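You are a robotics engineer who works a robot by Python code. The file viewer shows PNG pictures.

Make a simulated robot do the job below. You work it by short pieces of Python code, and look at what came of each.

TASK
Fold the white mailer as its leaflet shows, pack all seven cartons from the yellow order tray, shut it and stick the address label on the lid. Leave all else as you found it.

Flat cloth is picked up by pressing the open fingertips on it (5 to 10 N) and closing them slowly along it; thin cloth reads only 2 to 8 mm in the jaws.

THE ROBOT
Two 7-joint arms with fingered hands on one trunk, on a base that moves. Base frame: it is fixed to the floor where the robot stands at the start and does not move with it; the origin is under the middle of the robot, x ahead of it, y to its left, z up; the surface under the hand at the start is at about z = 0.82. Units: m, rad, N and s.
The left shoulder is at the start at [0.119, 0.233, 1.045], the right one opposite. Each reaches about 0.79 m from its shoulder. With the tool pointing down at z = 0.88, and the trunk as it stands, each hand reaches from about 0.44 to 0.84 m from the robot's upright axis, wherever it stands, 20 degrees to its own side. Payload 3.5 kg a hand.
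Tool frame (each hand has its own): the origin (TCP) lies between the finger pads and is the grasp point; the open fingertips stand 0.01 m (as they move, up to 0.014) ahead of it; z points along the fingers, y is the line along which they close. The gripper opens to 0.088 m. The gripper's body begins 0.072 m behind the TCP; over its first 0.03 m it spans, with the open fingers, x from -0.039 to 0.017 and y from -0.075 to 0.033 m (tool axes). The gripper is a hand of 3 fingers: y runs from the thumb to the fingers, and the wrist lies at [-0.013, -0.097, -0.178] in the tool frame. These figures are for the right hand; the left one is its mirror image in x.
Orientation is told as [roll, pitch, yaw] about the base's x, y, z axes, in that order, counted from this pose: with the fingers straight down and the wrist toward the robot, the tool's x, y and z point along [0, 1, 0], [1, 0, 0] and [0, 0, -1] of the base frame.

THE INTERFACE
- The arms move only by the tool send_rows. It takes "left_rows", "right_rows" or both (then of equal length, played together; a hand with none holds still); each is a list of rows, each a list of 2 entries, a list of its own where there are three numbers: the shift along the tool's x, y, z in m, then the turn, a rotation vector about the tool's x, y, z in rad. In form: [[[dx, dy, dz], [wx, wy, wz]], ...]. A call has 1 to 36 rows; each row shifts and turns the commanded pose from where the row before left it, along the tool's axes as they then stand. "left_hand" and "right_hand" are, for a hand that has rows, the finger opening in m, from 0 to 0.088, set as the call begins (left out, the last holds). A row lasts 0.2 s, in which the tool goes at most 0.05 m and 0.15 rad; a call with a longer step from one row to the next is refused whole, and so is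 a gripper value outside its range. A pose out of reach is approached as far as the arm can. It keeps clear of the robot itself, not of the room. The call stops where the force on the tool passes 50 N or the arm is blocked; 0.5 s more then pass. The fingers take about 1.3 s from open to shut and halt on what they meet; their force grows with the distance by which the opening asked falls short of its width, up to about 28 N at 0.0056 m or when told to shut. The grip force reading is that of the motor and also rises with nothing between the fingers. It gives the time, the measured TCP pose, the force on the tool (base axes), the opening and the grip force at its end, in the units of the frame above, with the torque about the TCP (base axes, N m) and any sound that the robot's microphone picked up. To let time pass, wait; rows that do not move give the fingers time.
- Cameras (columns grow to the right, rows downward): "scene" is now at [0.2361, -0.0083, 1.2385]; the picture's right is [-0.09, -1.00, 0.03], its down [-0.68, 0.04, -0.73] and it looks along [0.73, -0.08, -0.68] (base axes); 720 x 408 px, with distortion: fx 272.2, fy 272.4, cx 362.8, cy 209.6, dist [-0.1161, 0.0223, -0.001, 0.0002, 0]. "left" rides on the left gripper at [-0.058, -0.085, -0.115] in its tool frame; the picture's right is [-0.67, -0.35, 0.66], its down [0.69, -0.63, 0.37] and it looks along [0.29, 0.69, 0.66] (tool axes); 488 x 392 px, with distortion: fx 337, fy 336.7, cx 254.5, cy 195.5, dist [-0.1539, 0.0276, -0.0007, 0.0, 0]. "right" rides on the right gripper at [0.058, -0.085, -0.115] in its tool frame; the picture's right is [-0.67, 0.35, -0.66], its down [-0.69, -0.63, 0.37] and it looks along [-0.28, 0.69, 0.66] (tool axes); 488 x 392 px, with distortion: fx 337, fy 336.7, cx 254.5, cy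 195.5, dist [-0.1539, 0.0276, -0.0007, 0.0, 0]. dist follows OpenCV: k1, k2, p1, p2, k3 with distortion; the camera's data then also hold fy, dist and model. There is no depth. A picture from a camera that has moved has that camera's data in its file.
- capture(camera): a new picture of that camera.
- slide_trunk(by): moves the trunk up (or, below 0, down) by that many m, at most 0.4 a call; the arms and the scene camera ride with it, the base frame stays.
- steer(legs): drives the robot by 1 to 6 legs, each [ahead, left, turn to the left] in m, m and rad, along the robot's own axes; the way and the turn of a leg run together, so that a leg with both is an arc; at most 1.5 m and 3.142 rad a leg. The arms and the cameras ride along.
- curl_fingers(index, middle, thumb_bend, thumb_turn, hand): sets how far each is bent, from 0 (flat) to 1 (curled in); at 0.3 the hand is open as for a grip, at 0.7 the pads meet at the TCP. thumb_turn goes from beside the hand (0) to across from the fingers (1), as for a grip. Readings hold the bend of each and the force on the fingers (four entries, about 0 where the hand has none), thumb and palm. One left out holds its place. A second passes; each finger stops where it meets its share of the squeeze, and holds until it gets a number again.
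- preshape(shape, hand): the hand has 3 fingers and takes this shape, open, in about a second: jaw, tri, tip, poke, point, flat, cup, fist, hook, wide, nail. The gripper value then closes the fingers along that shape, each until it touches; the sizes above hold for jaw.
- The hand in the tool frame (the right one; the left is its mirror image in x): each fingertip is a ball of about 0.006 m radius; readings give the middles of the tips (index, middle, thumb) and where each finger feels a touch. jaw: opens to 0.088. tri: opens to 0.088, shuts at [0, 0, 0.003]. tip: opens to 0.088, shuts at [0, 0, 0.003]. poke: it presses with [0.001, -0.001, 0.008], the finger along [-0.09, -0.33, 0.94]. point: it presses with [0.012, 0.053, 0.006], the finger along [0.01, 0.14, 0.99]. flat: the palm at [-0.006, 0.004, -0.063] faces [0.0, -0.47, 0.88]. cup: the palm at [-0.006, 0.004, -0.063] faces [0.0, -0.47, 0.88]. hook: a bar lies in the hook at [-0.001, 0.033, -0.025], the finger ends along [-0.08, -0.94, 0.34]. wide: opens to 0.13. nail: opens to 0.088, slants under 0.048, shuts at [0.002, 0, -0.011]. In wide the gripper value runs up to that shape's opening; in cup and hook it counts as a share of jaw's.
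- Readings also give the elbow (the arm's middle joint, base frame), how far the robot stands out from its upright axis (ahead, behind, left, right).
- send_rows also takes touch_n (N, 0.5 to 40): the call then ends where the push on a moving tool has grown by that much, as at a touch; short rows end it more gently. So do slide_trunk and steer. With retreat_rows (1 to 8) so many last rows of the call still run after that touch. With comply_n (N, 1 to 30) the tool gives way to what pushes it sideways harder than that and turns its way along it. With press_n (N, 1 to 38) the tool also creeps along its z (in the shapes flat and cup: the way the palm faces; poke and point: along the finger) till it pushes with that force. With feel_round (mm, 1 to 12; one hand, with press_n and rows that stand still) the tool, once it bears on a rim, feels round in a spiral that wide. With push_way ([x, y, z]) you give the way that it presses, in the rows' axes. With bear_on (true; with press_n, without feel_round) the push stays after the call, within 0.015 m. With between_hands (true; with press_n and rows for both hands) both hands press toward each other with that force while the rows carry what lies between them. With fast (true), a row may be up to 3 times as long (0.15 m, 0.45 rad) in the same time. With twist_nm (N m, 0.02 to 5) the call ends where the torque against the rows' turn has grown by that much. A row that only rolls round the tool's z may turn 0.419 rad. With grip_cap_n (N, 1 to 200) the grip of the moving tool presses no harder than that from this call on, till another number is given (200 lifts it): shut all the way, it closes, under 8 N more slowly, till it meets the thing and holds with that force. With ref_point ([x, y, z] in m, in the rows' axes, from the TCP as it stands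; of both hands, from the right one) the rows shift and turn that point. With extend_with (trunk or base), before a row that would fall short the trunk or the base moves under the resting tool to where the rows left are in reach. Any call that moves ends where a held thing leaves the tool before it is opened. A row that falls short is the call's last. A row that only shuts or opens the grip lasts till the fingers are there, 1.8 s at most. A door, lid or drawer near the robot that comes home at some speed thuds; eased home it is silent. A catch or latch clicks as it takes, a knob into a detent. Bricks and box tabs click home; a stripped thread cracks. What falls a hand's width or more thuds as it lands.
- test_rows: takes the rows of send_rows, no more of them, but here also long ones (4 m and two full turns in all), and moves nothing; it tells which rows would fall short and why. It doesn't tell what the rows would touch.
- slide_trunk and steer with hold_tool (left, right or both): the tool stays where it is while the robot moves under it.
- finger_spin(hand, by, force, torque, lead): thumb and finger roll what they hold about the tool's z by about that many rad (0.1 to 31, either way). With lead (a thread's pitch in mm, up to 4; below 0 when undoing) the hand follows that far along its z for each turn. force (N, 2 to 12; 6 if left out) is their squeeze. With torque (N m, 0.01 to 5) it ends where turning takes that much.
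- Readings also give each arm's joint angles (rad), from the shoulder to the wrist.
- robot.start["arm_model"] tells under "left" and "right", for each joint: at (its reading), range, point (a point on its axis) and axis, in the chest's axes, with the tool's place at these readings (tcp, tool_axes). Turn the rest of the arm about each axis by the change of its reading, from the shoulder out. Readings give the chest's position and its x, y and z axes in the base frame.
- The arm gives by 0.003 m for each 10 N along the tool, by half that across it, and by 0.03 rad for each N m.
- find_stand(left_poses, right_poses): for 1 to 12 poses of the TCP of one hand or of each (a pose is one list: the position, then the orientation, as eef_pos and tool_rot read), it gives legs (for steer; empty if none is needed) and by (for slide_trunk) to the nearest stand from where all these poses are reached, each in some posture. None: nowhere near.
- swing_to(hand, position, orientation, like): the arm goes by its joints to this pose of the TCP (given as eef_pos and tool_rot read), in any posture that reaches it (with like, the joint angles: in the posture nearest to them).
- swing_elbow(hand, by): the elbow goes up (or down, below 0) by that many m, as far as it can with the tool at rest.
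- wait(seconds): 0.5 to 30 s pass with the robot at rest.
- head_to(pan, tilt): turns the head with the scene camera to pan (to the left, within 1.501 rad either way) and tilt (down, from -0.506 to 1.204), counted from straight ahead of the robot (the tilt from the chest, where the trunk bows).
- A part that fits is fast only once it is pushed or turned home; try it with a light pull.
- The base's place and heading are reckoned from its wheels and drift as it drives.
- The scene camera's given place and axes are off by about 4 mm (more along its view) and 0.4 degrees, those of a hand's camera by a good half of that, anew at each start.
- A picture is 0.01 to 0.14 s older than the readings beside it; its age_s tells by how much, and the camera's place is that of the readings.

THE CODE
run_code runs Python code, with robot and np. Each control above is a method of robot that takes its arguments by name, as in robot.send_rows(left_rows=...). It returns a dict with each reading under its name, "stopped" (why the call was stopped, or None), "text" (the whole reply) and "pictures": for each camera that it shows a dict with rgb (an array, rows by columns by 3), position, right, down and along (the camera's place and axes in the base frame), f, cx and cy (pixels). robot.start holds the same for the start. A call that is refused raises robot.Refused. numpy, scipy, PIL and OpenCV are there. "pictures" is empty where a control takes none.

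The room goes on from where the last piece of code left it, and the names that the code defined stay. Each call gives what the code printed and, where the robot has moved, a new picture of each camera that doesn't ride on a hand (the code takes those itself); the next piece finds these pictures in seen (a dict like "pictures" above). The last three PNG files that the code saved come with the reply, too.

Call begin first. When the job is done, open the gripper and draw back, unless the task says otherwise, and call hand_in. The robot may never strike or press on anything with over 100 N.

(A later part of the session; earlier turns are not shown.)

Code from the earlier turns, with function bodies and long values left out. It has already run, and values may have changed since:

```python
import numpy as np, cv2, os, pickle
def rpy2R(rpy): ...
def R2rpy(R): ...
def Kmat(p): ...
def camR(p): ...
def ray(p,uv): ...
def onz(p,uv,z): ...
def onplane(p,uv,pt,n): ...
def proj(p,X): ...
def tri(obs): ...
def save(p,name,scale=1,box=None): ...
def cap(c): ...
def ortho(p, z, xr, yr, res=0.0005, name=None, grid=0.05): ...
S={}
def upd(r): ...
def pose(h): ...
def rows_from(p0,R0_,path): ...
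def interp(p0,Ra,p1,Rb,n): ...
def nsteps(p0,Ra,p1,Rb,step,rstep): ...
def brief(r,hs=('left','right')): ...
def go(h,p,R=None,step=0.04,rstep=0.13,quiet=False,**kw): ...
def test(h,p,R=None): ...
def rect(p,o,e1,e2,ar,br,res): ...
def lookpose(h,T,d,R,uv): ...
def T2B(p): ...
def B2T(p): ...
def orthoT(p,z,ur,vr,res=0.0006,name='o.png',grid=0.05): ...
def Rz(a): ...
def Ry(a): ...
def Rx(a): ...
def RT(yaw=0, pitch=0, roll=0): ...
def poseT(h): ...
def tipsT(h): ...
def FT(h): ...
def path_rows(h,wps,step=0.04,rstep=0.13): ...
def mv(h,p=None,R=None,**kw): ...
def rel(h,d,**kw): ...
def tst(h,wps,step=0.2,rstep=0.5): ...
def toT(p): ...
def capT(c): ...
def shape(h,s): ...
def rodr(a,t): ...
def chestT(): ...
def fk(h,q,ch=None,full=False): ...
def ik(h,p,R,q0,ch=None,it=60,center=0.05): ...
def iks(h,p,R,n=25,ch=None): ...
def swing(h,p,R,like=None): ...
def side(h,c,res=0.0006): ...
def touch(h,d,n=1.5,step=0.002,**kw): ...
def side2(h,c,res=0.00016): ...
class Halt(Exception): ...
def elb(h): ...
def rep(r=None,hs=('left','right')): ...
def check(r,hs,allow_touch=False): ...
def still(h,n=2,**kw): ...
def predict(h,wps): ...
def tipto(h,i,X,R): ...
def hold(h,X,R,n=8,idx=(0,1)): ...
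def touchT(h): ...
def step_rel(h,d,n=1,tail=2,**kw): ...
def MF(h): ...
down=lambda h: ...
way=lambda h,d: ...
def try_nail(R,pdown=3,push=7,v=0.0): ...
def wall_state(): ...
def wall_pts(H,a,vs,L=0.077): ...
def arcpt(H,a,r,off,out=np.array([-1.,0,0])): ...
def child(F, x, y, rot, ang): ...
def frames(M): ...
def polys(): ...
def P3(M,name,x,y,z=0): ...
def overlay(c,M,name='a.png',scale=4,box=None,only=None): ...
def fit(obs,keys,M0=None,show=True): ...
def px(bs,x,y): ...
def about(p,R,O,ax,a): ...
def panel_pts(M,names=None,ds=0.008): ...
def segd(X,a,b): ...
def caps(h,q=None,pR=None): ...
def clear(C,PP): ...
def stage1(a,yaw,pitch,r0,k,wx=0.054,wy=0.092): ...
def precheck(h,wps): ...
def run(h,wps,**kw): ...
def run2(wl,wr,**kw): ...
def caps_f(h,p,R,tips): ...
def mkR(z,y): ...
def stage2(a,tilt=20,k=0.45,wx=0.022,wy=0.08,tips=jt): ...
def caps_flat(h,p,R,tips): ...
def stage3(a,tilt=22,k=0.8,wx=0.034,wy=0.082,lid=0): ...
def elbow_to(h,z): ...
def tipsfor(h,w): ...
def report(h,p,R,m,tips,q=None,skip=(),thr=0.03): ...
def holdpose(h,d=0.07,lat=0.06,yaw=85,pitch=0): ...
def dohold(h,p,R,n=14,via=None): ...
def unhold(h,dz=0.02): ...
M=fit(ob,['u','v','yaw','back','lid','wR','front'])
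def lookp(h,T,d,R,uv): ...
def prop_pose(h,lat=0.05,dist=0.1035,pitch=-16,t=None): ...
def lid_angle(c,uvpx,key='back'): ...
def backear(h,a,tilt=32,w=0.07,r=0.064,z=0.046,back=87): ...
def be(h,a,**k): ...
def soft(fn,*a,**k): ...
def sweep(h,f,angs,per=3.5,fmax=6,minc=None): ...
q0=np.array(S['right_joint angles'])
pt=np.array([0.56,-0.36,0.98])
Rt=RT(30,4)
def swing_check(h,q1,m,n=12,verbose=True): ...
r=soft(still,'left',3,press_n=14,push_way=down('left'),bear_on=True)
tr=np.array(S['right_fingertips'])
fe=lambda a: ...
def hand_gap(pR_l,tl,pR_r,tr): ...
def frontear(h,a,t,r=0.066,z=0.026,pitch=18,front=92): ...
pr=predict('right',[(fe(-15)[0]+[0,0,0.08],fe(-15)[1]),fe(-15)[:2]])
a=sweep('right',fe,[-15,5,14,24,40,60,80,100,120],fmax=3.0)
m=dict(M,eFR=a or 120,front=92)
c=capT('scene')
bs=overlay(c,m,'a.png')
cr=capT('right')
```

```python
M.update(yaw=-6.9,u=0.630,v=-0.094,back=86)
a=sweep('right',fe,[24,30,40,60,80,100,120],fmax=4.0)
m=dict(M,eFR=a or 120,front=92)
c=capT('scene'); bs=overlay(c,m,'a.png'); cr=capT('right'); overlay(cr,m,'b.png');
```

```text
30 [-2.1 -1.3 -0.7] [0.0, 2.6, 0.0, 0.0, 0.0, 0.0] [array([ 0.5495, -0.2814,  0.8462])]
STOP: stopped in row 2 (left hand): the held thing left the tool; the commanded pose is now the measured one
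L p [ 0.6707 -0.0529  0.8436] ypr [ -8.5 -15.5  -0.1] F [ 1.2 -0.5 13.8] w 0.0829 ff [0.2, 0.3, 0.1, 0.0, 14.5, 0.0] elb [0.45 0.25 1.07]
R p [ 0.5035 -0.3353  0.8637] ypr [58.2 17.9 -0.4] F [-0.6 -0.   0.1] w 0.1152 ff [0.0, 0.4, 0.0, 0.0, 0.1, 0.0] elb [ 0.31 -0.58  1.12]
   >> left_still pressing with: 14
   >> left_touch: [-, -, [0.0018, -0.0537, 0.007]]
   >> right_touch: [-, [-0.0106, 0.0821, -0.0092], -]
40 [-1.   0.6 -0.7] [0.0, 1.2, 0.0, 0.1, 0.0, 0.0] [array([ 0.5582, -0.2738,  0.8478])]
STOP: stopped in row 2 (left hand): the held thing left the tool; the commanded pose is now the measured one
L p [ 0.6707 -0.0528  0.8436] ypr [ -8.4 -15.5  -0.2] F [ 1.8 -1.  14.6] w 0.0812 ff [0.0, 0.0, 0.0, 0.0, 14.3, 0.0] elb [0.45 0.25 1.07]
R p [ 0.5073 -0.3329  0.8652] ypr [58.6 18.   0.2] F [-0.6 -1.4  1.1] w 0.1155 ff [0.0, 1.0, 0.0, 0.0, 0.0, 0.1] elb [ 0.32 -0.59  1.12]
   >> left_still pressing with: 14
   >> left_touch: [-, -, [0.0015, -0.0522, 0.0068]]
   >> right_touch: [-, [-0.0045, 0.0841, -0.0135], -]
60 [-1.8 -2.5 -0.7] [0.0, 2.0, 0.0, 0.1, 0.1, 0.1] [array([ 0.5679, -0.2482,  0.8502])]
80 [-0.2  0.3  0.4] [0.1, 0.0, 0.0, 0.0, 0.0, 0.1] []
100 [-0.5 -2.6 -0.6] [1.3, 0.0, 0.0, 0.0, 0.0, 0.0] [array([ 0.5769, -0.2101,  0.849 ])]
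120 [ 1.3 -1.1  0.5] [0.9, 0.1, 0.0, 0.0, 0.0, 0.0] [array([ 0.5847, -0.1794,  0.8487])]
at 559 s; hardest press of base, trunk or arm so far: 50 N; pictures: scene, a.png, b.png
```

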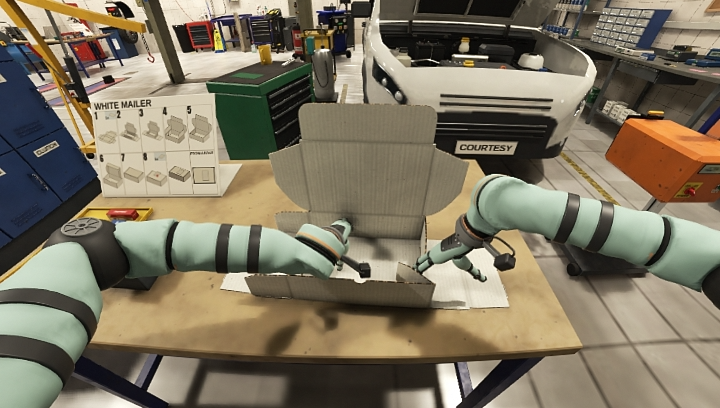

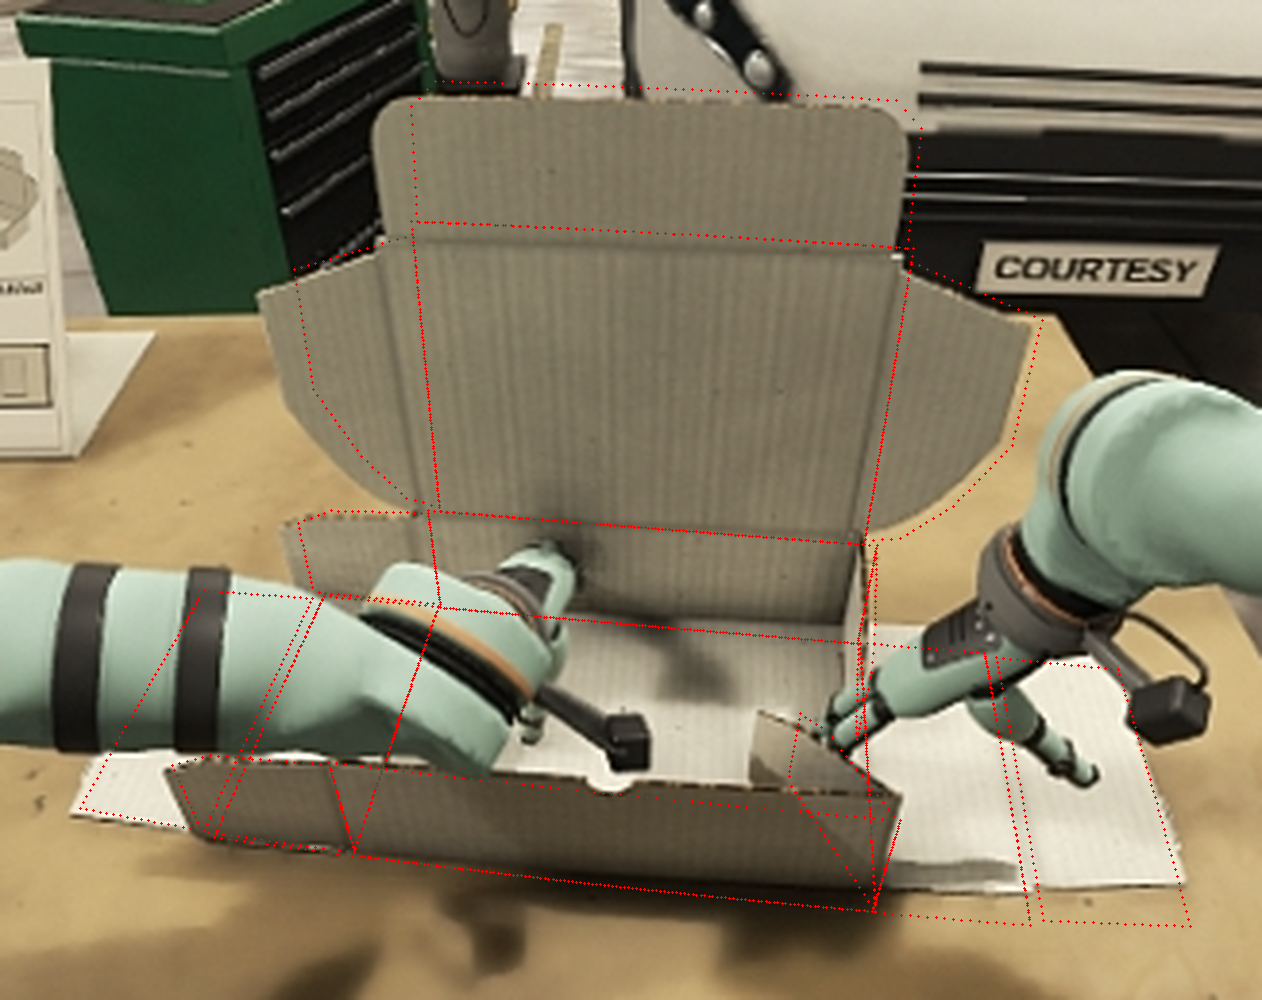

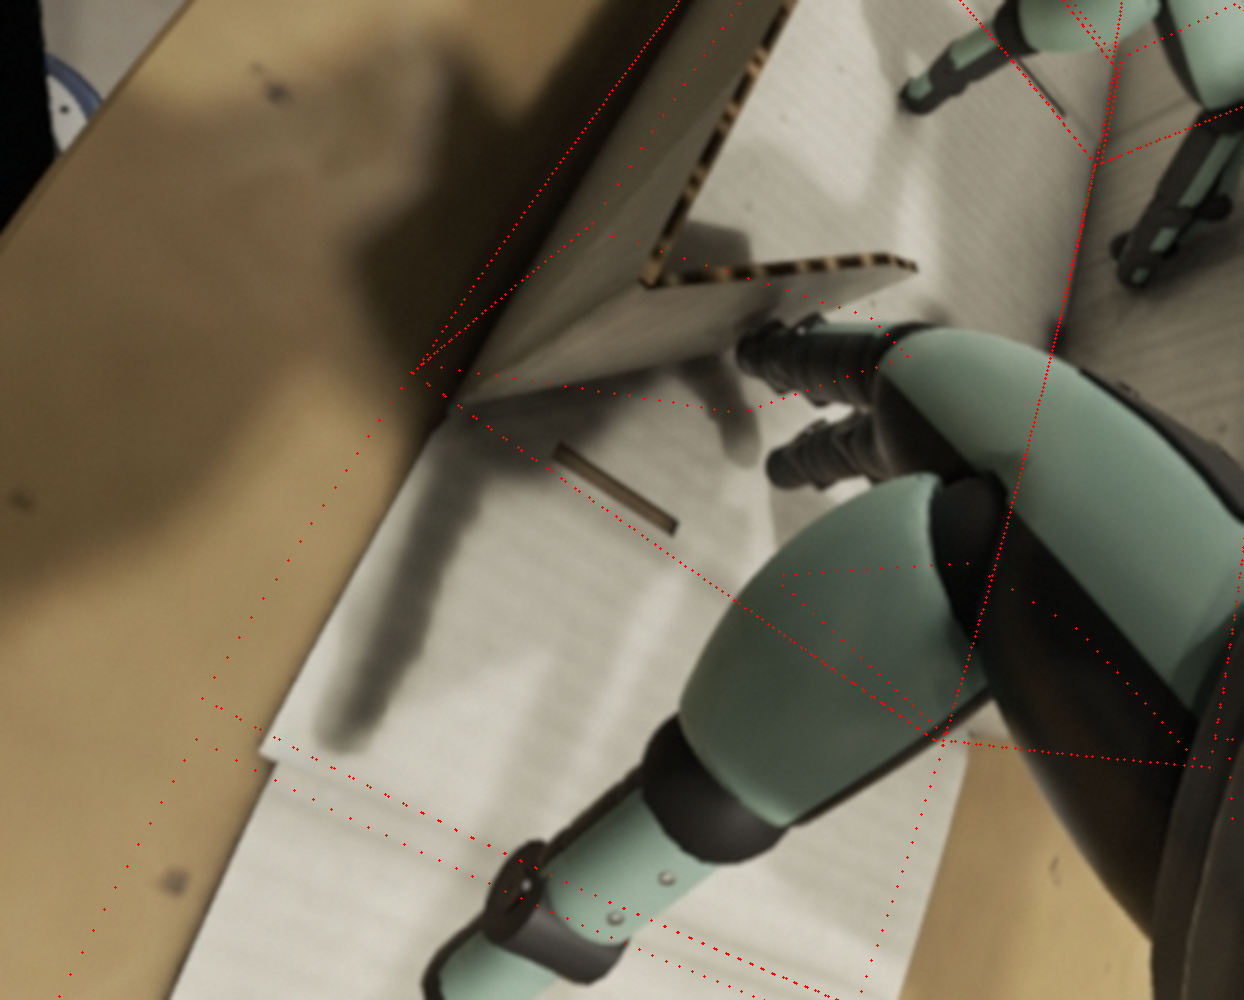

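```python
soft(run,'right',[fe(a)[:2] for a in(110,100,90,80,70)],quiet=True)
soft(rel,'right',[-0.02,-0.05,0.08],quiet=True)
upd(robot.curl_fingers(index=0.55,middle=0.55,hand='left')); upd(robot.wait(seconds=0.5))
unhold('left'); p,R=poseT('left'); soft(run,'left',[(p+[-0.03,0,0.09],None),([0.56,0.18,1.0],RT(-45))],quiet=True)
M.update(yaw=-3.5,u=0.635,v=-0.094,back=92,eFR=96,front=92)
c=capT('scene'); bs=overlay(c,M,'a.png'); print(bs); cr=capT('right'); overlay(cr,M,'b.png');
```

```text
((np.int64(202), np.int64(86), np.int64(528), np.int64(330)), np.float64(3.9877300613496933))
at 568 s; hardest press of base, trunk or arm so far: 50 N; pictures: scene, a.png, b.png
```

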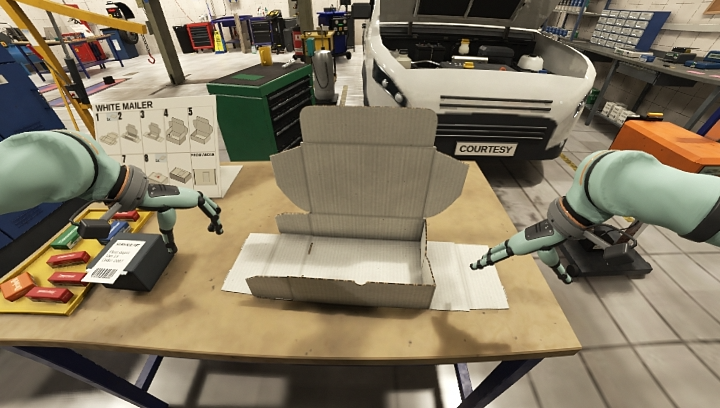

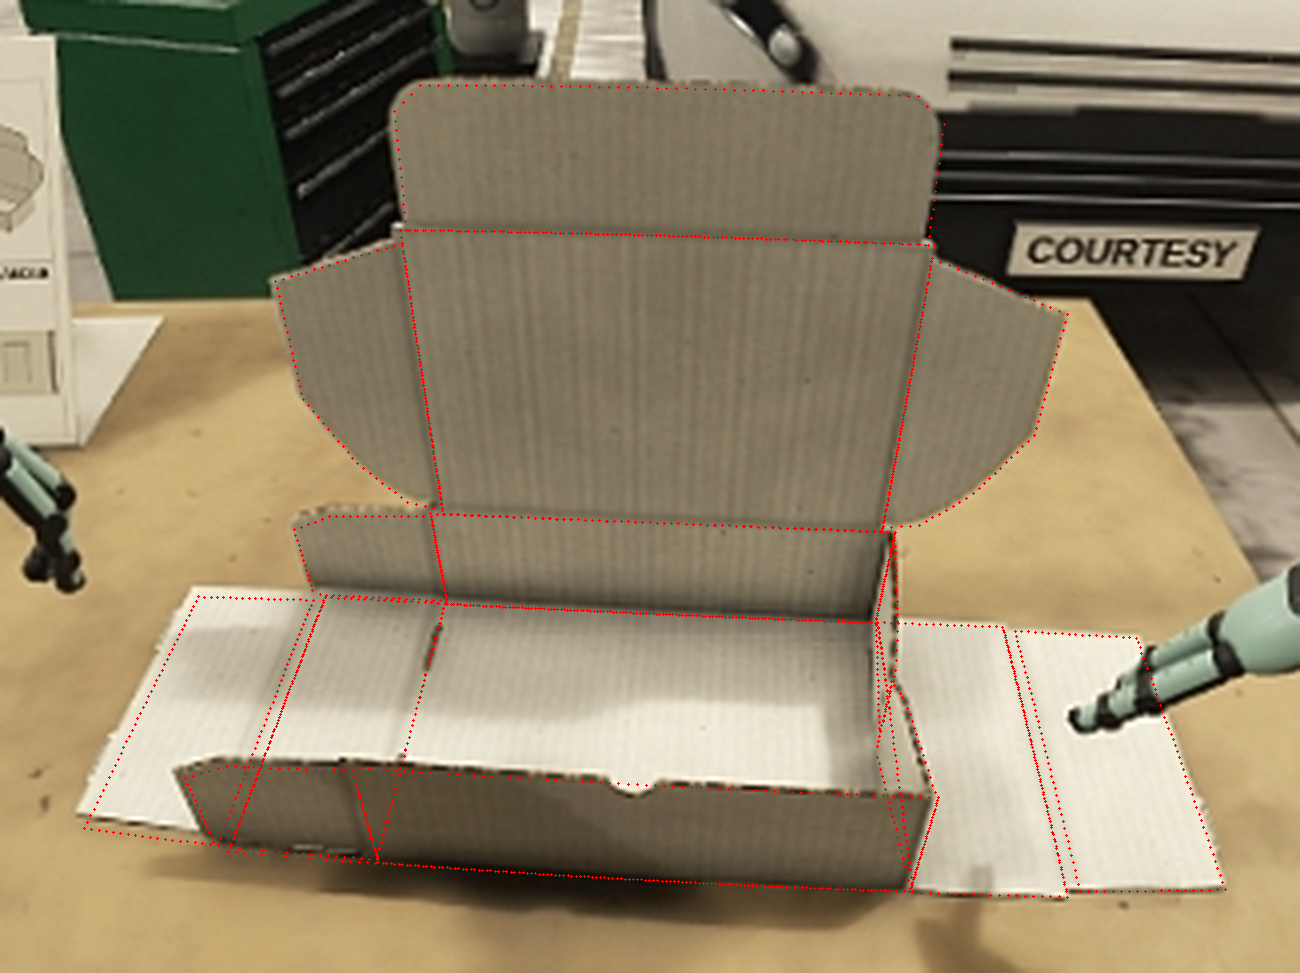

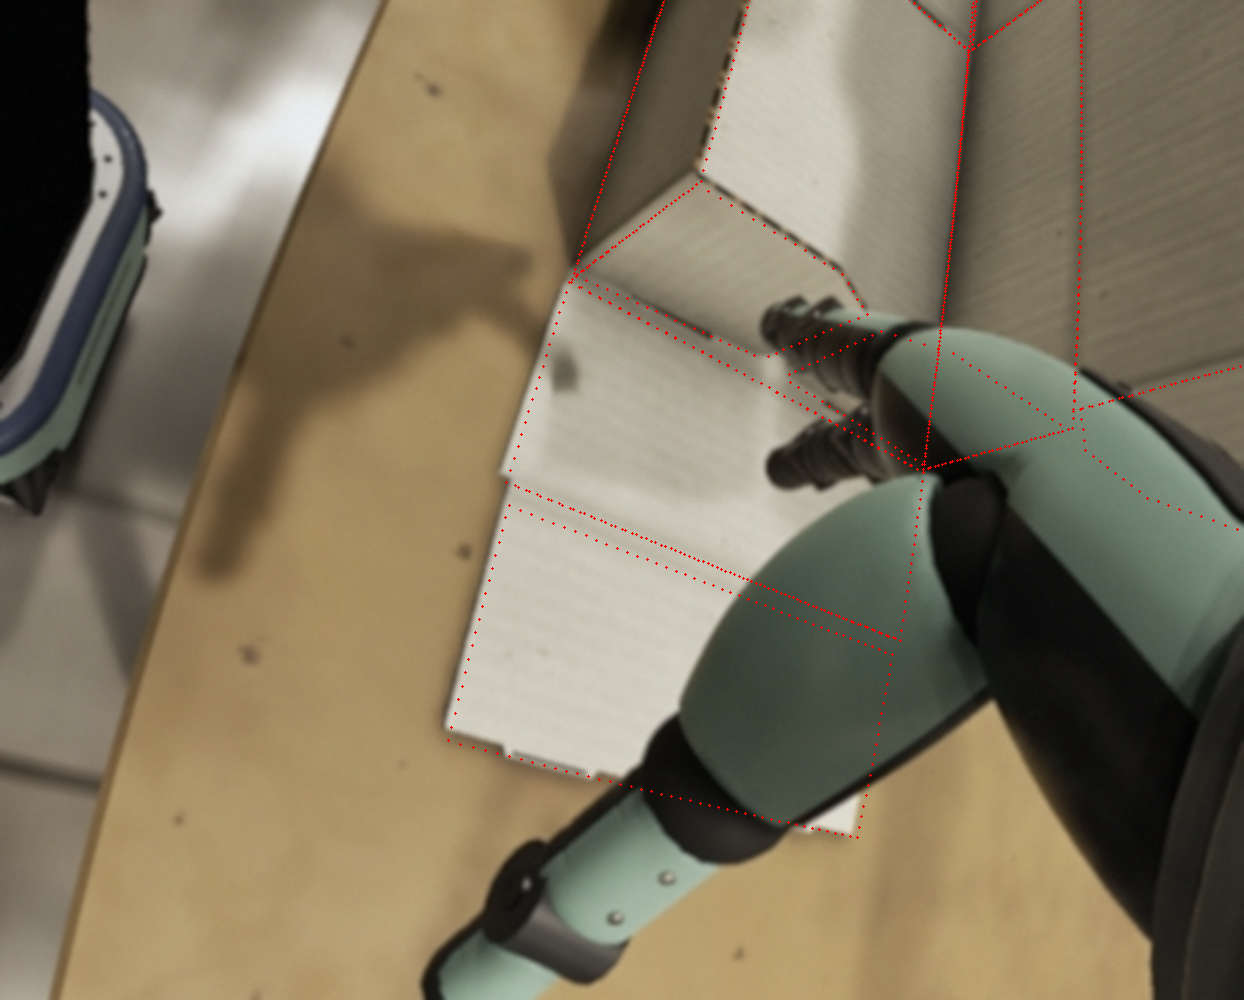

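```python
M.update(yaw=-4.1,u=0.636,v=-0.093,back=91.5,front=91.5)
shape('right','jaw'); shape('left','jaw')
p,R=holdpose('right',0.085,0.02,80); print(report('right',p,R,M,tipsfor('right',0.012),skip=('base',)),predict('right',[(p+[0,0,0.12],R),(p,R)]))
def dohold(h,p,R,n=16,via=None):
    run(h,(via or [])+[(p+[0,0,0.11],R),(p+[0,0,0.014],R)],quiet=True,w=0.012); mv(h,p+[0,0,0.003],R,step=0.005,quiet=True)
    r=soft(still,h,7,press_n=n,push_way=down(h),bear_on=True); rep(None,(h,))
dohold('right',p,R,18,via=[([0.56,-0.27,0.96],None)])
bl=lambda a:be('left',a,back=91.5)
p,R,m=bl(-16); wp=[(p+[-0.02,0.06,0.04],R),(p,R)]
print(predict('left',wp),predict('left',wp+[bl(a)[:2] for a in(30,60,90,120)]))
for a in(0,60,120):
    p,R,m=bl(a); print(a,report('left',p,R,m,tipsfor('left',0.07)),hand_gap((p,R),tipsfor('left',0.07),poseT('right'),S['right_fingertips']))
```

```text
{} {'elb': array([ 0.43, -0.43,  1.03]), 'zmin': np.float64(1.028), 'margin': 0.53, 'err': np.float64(0.0), 'q': array([ 1.35,  0.7 , -1.12,  1.43,  1.87, -1.1 , -0.14])}
R p [ 0.6263 -0.1126  0.8306] ypr [76.1  0.2 -0.1] F [ 0.3  0.4 11. ] w 0.0135 ff [2.9, 4.3, 0.0, 0.1, 4.3, 0.0] elb [ 0.43 -0.43  1.02]
{'elb': array([0.38, 0.35, 1.04]), 'zmin': np.float64(1.037), 'margin': 0.01, 'err': np.float64(0.0), 'q': array([ 1.2 ,  1.05, -1.19,  1.22,  2.77, -0.56,  0.02])} {'elb': array([0.41, 0.29, 1.2 ]), 'zmin': np.float64(1.037), 'margin': 0.01, 'err': np.float64(0.0), 'q': array([ 2.01,  1.03, -2.28,  1.84,  2.5 ,  0.24,  0.27])}
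0 {'palm': (0.027, 'eBL'), 'idx': (-0.001, 'eBL'), 'mid': (-0.002, 'eBL')} (0.173, 'tht', 'palm')
60 {'idx': (-0.003, 'eBL'), 'mid': (0.006, 'eBL')} (0.148, 'idx', 'palm')
120 {'wrist': (0.028, 'eFL'), 'idx': (-0.001, 'eBL'), 'mid': (0.005, 'eBL')} (0.085, 'idx', 'palm')
at 575 s; hardest press of base, trunk or arm so far: 50 N; pictures: scene
```

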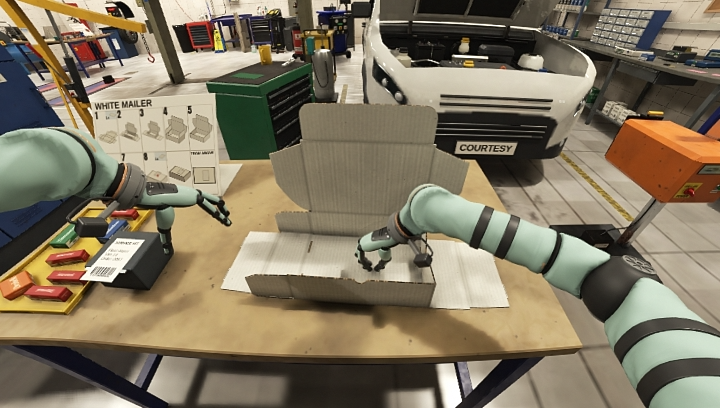

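```python
def follow(h,q,wps):
    ch=chestT(); p,R=fk(h,q); zmin=9; mm=9; em=0; s6=9
    for pp,Q in wps:
        for a,b in interp(p,R,pp,Q,nsteps(p,R,pp,Q,0.04,0.15)):
            q,e,m=ik(h,a,b,q,ch=ch,it=8,center=0); zmin=min(zmin,fk(h,q,ch,True)[2][3][2]); mm=min(mm,m); em=max(em,e); s6=min(s6,abs(q[5]))
        p,R=pp,Q
    return dict(zmin=round(float(zmin),2),margin=round(mm,2),err=round(float(em),4),q6=round(float(s6),2),q=q.round(2))
p,R,m=bl(-16); ps=p+[-0.04,0.07,0.09]; wp=[(p,R)]+[bl(a)[:2] for a in(30,60,90,120)]
for q,mg,e in iks('left',ps,R,25): print(q.round(2),round(mg,2),e.round(2),swing_check('left',q,M),follow('left',q,wp))
print(S['left_joint angles'])
```

```text
[ 0.79  0.72  0.12  1.42  1.91 -1.51  0.87] 0.95 [0.34 0.32 0.93] ((0.018, 'idx', 'wL', np.float64(0.82)), np.float64(0.866)) {'zmin': 0.87, 'margin': 0.7, 'err': 0.0, 'q6': 1.33, 'q': array([ 0.68,  0.51, -0.2 ,  1.82,  1.28, -1.45,  1.16])}
[ 1.76  1.37 -1.95  1.44  0.12  0.65  2.4 ] 0.6 [0.34 0.38 1.17] ((0.058, 'idx', 'wL', np.float64(1.0)), np.float64(0.946)) {'zmin': 1.1, 'margin': 0.6, 'err': 0.0, 'q6': 0.08, 'q': array([ 1.79,  1.14, -1.96,  1.84,  0.44, -0.22,  2.4 ])}
[ 1.91  1.33 -2.2   1.44 -2.43 -0.7  -0.57] 0.37 [0.35 0.36 1.19] ((0.054, 'idx', 'wL', np.float64(0.91)), np.float64(0.946)) {'zmin': 1.12, 'margin': 0.41, 'err': 0.0, 'q6': 0.1, 'q': array([ 1.64,  1.17, -1.75,  1.85, -2.45,  0.29, -1.33])}
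[ 1.92  0.14  2.21  1.44  0.15 -2.35  0.01] 0.35 [0.46 0.09 1.13] ((0.058, 'idx', 'wL', np.float64(1.0)), np.float64(0.946)) {'zmin': 1.05, 'margin': 0.01, 'err': 0.0643, 'q6': 1.91, 'q': array([ 1.96, -0.39,  2.21,  1.85,  0.1 , -1.91, -0.35])}
[ 0.83  0.55  0.32  1.42 -2.41  1.75  2.99] 0.01 [0.35 0.28 0.91] ((0.018, 'mid', 'wL', np.float64(0.91)), np.float64(0.846)) {'zmin': 0.83, 'margin': 0.01, 'err': 0.058, 'q6': 1.51, 'q': array([ 0.66,  0.2 ,  0.06,  1.82, -2.85,  1.73,  2.99])}
[1.564, 1.7, -1.237, 2.028, 2.175, -1.016, 0.148]
at 575 s; hardest press of base, trunk or arm so far: 50 N; pictures: none, as the robot has not moved
```

```python
OBS={'printer':([0.52,0.372,0.82],[0.675,0.495,0.915]),'tray':([0.485,0.52,0.82],[0.86,0.79,0.87]),'leaflet':([0.885,0.335,0.82],[1.09,0.76,1.08]),'table':([0.437,-0.497,0.77],[1.113,0.785,0.8205])}
def boxd(X,lo,hi): return np.linalg.norm(np.maximum(0,np.maximum(np.array(lo)-X,X-np.array(hi))),axis=1)
def obs_clear(h,q,ch=None,parts=('upper','fore','wrist','cam')):
    C=caps(h,q); best=(9,)
    for n in parts:
        a,b,r=C[n]; X=a+(b-a)*np.linspace(0,1,10)[:,None]; r+=0.012 if n in('upper','fore') else 0
        for k,(lo,hi) in OBS.items(): best=min(best,(round(float(boxd(X,lo,hi).min()-r),3),n,k))
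    return best
ELBMIN={'left':0.8,'right':0.8}; MINCL=0.015
def precheck(h,wps):
    p,R=poseT(h); q=np.array(S[h+'_joint angles']); ch=chestT(); c0=obs_clear(h,q)[0]
    for pp,Q in wps:
        pp=p if pp is None else np.array(pp,float); Q=R if Q is None else Q
        for a,b in interp(p,R,pp,Q,nsteps(p,R,pp,Q,0.05,0.2)):
            q,e,m=ik(h,a,b,q,ch=ch,it=8,center=0)
            if q[3]<0.4: raise Halt('precheck: %s arm too stretched at %s'%(h,a))
            oc=obs_clear(h,q)
            if oc[0]<min(MINCL,c0-0.002): raise Halt('precheck: %s near %s at %s'%(h,oc,a))
        p,R=pp,Q
q,e,m=ik('left',ps,R,[1.05,1.0,-0.6,1.43,2.3,-1.0,0.4],center=0); print(q,fk('left',q,full=True)[2][3],swing_check('left',q,M),follow('left',q,wp),obs_clear('left',q))
```

```text
[ 0.9056  1.1848 -0.5513  1.4265  2.3512 -0.9139  0.5439] [0.319  0.3936 1.0258] ((0.041, 'idx', 'wL', np.float64(0.82)), np.float64(0.946)) {'zmin': 0.97, 'margin': 0.56, 'err': 0.0, 'q6': 0.53, 'q': array([ 1.1 ,  1.09, -1.01,  1.84,  1.25, -0.7 ,  1.44])} (0.066, 'fore', 'printer')
at 575 s; hardest press of base, trunk or arm so far: 50 N; pictures: none, as the robot has not moved
```

```python
p,R,m=bl(-16)
soft(swing,'left',ps,R,q)
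soft(run,'left',[(p+[0,0.05,0.03],R),(p,R)],w=0.07,step=0.02,grip_cap_n=200)
a=sweep('left',bl,[-16,5,15,30,45,65,85,105,118],fmax=3.5)
m=dict(M,eBL=a or 120)
c=capT('scene'); bs=overlay(c,m,'a.png'); overlay(capT('left'),m,'b.png');
```

```text
L p [0.6834 0.1649 0.9623] ypr [ -4.4   0.1 -58.1] F [-0.4  0.1  0.4] w 0.0826 ff [0.1, 0.0, 0.1, 0.1, 0.0, 0.1] elb [0.32 0.4  1.02]
   >> right_still pressing with: 18
   >> right_touch: [[0.0074, 0.0064, 0.0082], [-0.0057, 0.0055, 0.0079], [0.0032, -0.0058, 0.008]]
q [0.894, 1.206, -0.531, 1.463, 2.349, -0.911, 0.564] elbow [0.3204 0.3965 1.0245]
L p [0.7233 0.0965 0.87  ] ypr [ -3.9  -0.3 -57.9] F [ 0.1  0.6 -0.2] w 0.0702 ff [0.0, 0.0, 0.0, 0.1, 0.0, 0.0] elb [0.36 0.34 0.97]
   >> right_still pressing with: 18
   >> right_touch: [[0.0077, 0.0067, 0.0079], [-0.0061, 0.0058, 0.0084], [0.003, -0.0057, 0.0083]]
5 [ 0.3 -1.   0.3] [0.2, 0.1, 0.1, 0.0, 0.0, 0.1] []
15 [-0.6 -0.1  0. ] [0.7, 0.1, 0.0, 0.1, 0.0, 0.1] [array([0.7268, 0.0933, 0.8723])]
30 [1.9 0.7 0.3] [1.3, 0.1, 0.0, 0.1, 0.0, 0.1] [array([0.71  , 0.0852, 0.8756])]
45 [ 0.3  1.  -0.5] [0.9, 0.1, 0.0, 0.0, 0.0, 0.0] [array([0.6951, 0.0801, 0.8709])]
65 [0.3 0.4 0.1] [0.8, 0.0, 0.1, 0.1, 0.1, 0.1] [array([0.6794, 0.0621, 0.871 ])]
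85 [0.2 1.7 0.6] [1.0, 0.0, 0.0, 0.1, 0.0, 0.0] [array([0.6764, 0.0387, 0.8686])]
105 [-0.2  1.1  0.2] [0.8, 0.0, 0.1, 0.0, 0.1, 0.0] [array([0.6738, 0.0165, 0.8703])]
118 [-0.1  1.2 -0.1] [1.0, 0.0, 0.1, 0.1, 0.1, 0.0] [array([0.6771, 0.0037, 0.8657])]
at 590 s; hardest press of base, trunk or arm so far: 50 N; pictures: scene, a.png, b.png
```

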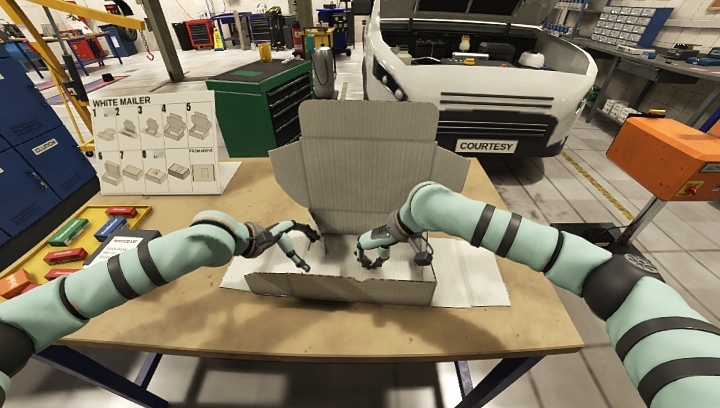

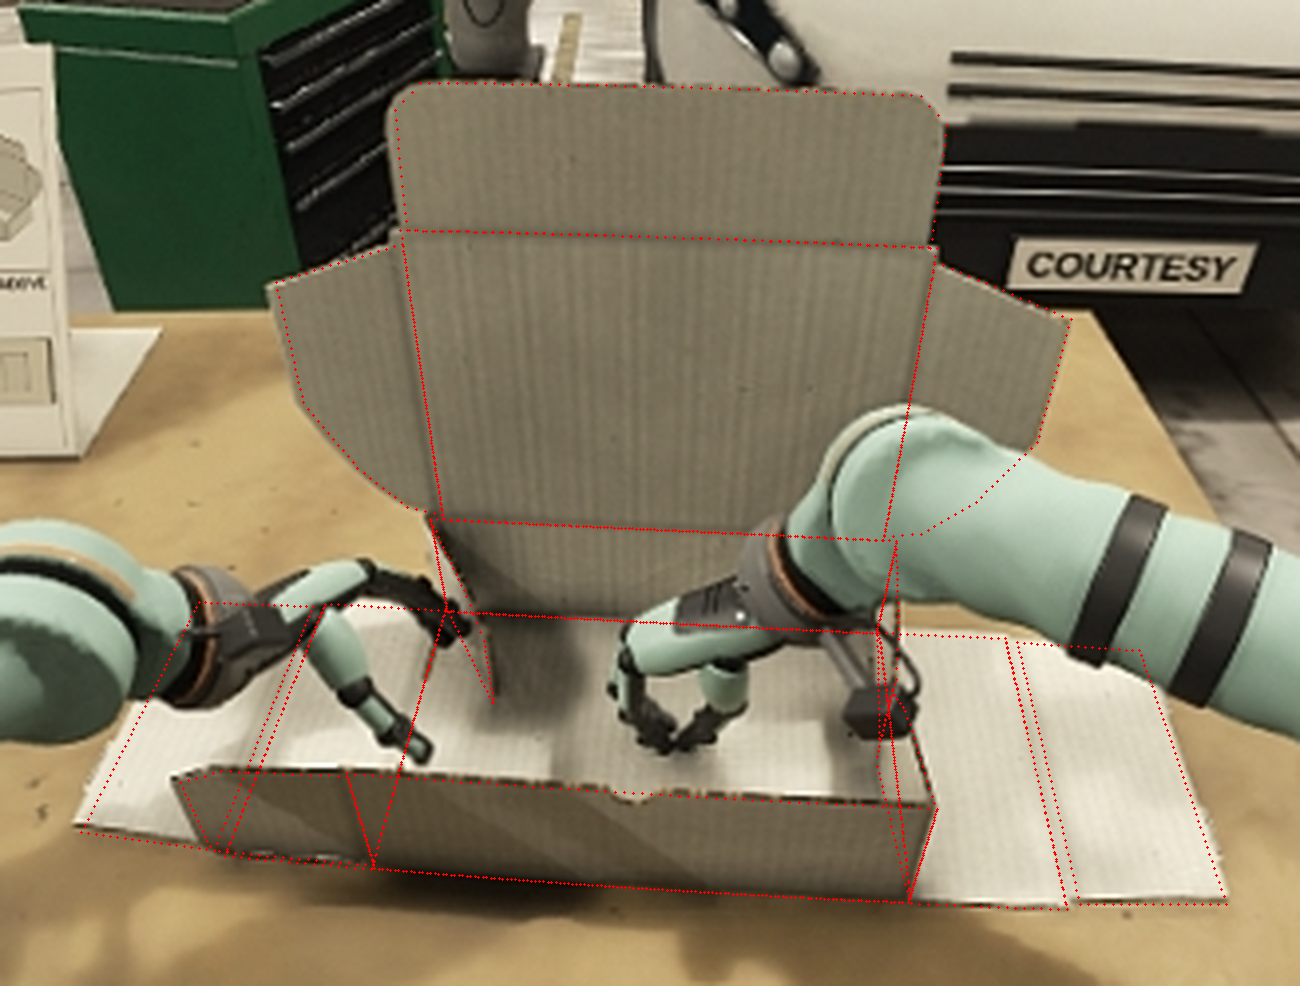

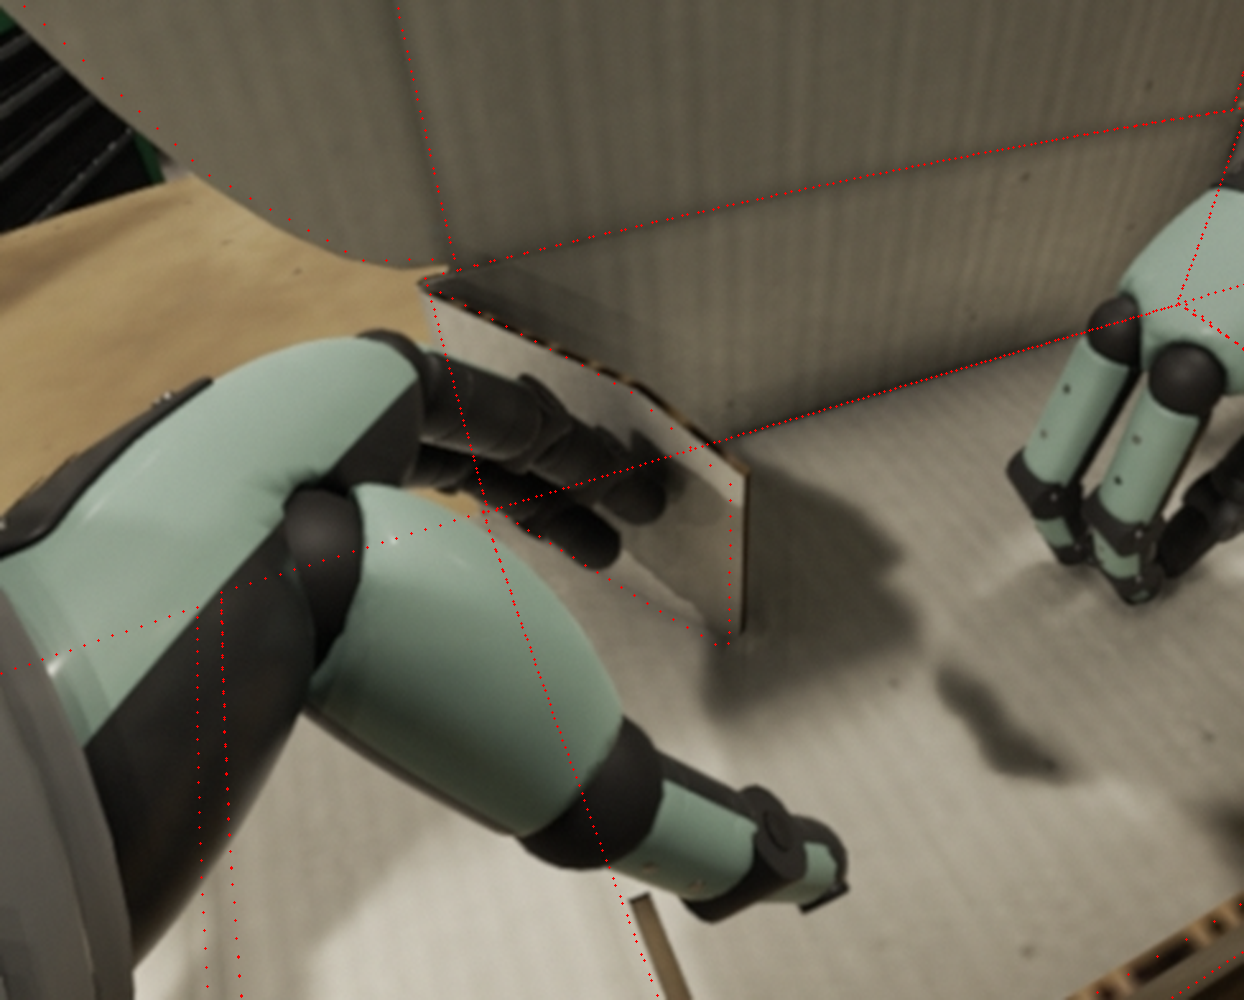

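```python
soft(mv,'left',*bl(122)[:2],quiet=True); upd(robot.wait(seconds=0.5))
soft(run,'left',[bl(a)[:2] for a in(112,102,92,82,70)],quiet=True)
soft(rel,'left',[0,0.04,0.05],quiet=True)
M.update(eBL=90); overlay(capT('left'),M,'b.png')
soft(mv,'left',[0.56,0.13,0.97],RT(-60,10),quiet=True); elbow_to('left',1.10)
upd(robot.curl_fingers(index=0.13,middle=0.1,thumb_bend=0.1,hand='left')); upd(robot.wait(seconds=1)); tl=np.array(S['left_fingertips']); print(tl)
fl=lambda a:frontear('left',a,tl,front=91.5,z=0.03)
wp=[(fl(-15)[0]+[0,0,0.09],fl(-15)[1]),fl(-15)[:2]]
print(follow('left',np.array(S['left_joint angles']),wp),follow('left',np.array(S['left_joint angles']),wp+[fl(a)[:2] for a in(30,60,90,122)]))
for a in(-15,45,90,122):
    p,R,m=fl(a); m['eFL']=max(a,0); print(a,report('left',p,R,m,tl),hand_gap((p,R),tl,poseT('right'),S['right_fingertips']))
```

```text
[[-0.0072  0.0695 -0.0078]
 [ 0.0097  0.0765 -0.0066]
 [ 0.0027 -0.0616 -0.0037]]
{'zmin': 1.09, 'margin': 0.37, 'err': 0.0, 'q6': 1.39, 'q': array([ 1.01,  1.46, -0.84,  2.14,  1.97, -1.39,  0.23])} {'zmin': 1.04, 'margin': 0.37, 'err': 0.0, 'q6': 1.39, 'q': array([ 1.3 ,  0.93, -0.94,  1.54,  2.08, -1.67, -0.14])}
-15 {'mid': (0.018, 'eFL')} (0.201, 'mid', 'idx')
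45 {'idx': (0.014, 'eFL'), 'mid': (0.003, 'eFL')} (0.17, 'mid', 'idx')
90 {'idx': (0.005, 'eFL'), 'mid': (0.001, 'eFL')} (0.123, 'mid', 'idx')
122 {'palm': (0.026, 'eFL'), 'idx': (0.003, 'eFL'), 'mid': (0.008, 'eFL')} (0.086, 'mid', 'idx')
at 598 s; hardest press of base, trunk or arm so far: 50 N; pictures: scene, b.png
```

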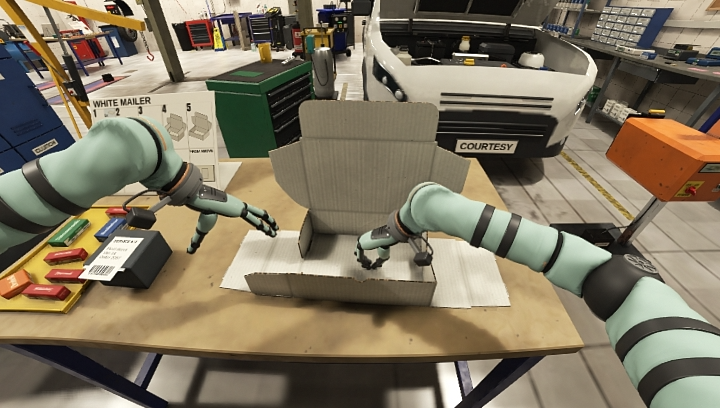

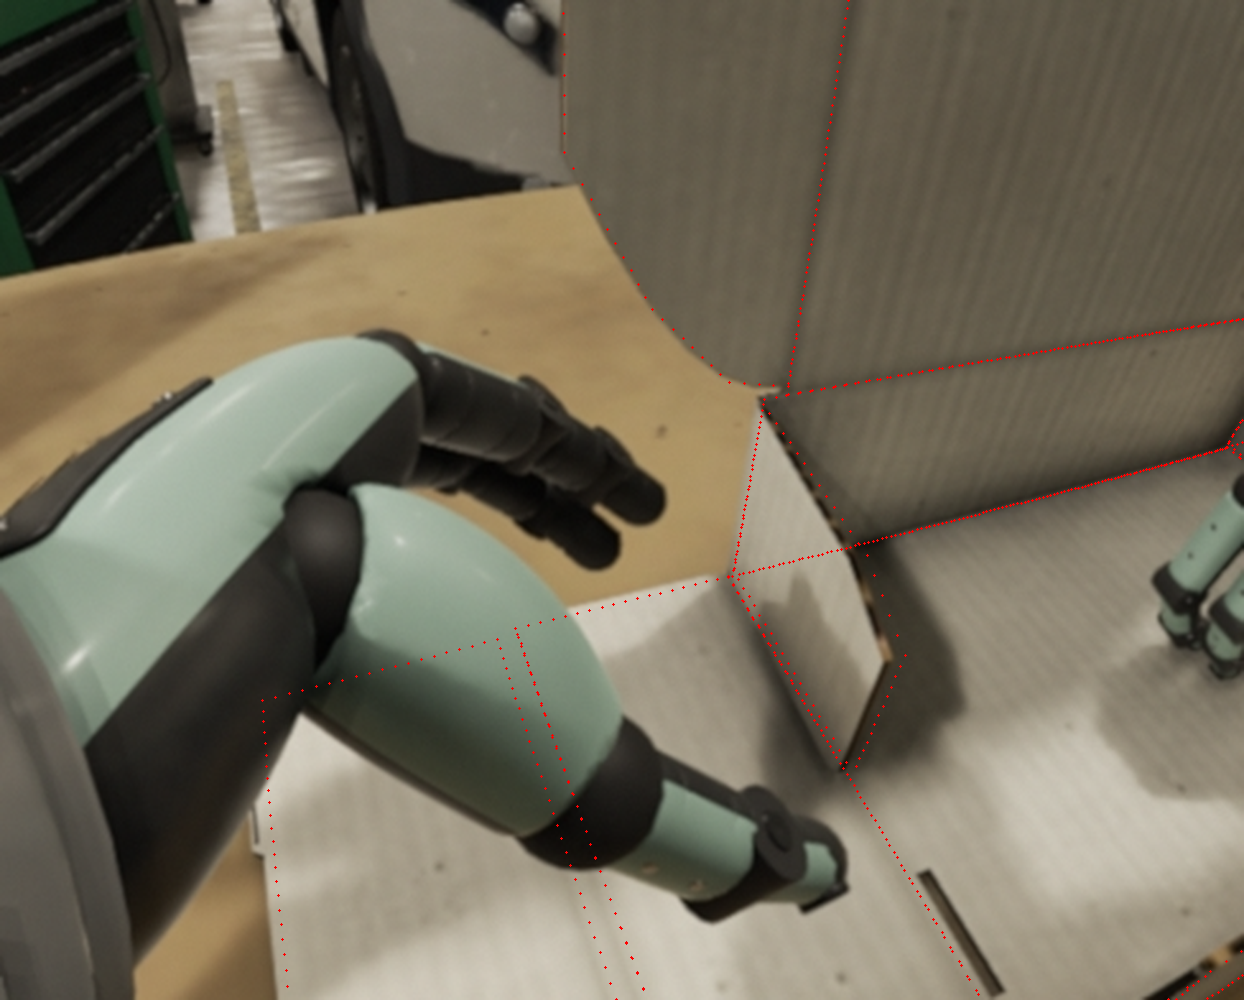

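```python
M.update(eBL=88)
soft(run,'left',wp,step=0.025,quiet=True)
a=sweep('left',fl,[-15,5,14,24,40,60,80,100,122],fmax=3.5)
if a is None:
    upd(robot.wait(seconds=0.5)); overlay(capT('left'),dict(M,eFL=122),'b.png')
    soft(run,'left',[fl(a)[:2] for a in(112,100,90,80,70)],quiet=True)
    soft(rel,'left',[-0.01,0.05,0.08],quiet=True); M.update(eFL=88)
c=capT('scene'); bs=overlay(c,M,'a.png'); print(bs); overlay(capT('left'),M,'c.png');
```

```text
5 [-0.5  0.7 -0.6] [0.0, 0.3, 0.0, 0.0, 0.0, 0.0] []
14 [-1.4 -0.1 -1. ] [0.0, 0.8, 0.1, 0.0, 0.0, 0.0] [array([0.5749, 0.1079, 0.8542])]
24 [-1.2  0.6 -0.2] [0.0, 1.3, 0.1, 0.1, 0.0, 0.1] [array([0.5836, 0.1007, 0.8551])]
40 [-0.4  0.1 -0.6] [0.1, 0.9, 0.0, 0.1, 0.0, 0.1] [array([0.6073, 0.0943, 0.8549])]
60 [-0.2  0.6  0.3] [0.0, 0.6, 0.1, 0.1, 0.0, 0.0] [array([0.6204, 0.075 , 0.8537])]
80 [ 0.   0.2 -0.3] [0.0, 0.6, 0.0, 0.0, 0.0, 0.0] [array([0.6163, 0.0588, 0.849 ])]
100 [ 0.9  1.  -0.4] [0.1, 0.6, 0.0, 0.1, 0.1, 0.0] [array([0.6342, 0.0244, 0.8532])]
122 [ 0.6  1.6 -0.1] [1.0, 0.0, 0.0, 0.1, 0.0, 0.0] [array([0.6083, 0.0019, 0.8511])]
((np.int64(201), np.int64(80), np.int64(529), np.int64(328)), np.float64(3.9634146341463414))
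at 614 s; hardest press of base, trunk or arm so far: 50 N; pictures: scene, b.png, a.png, c.png
```

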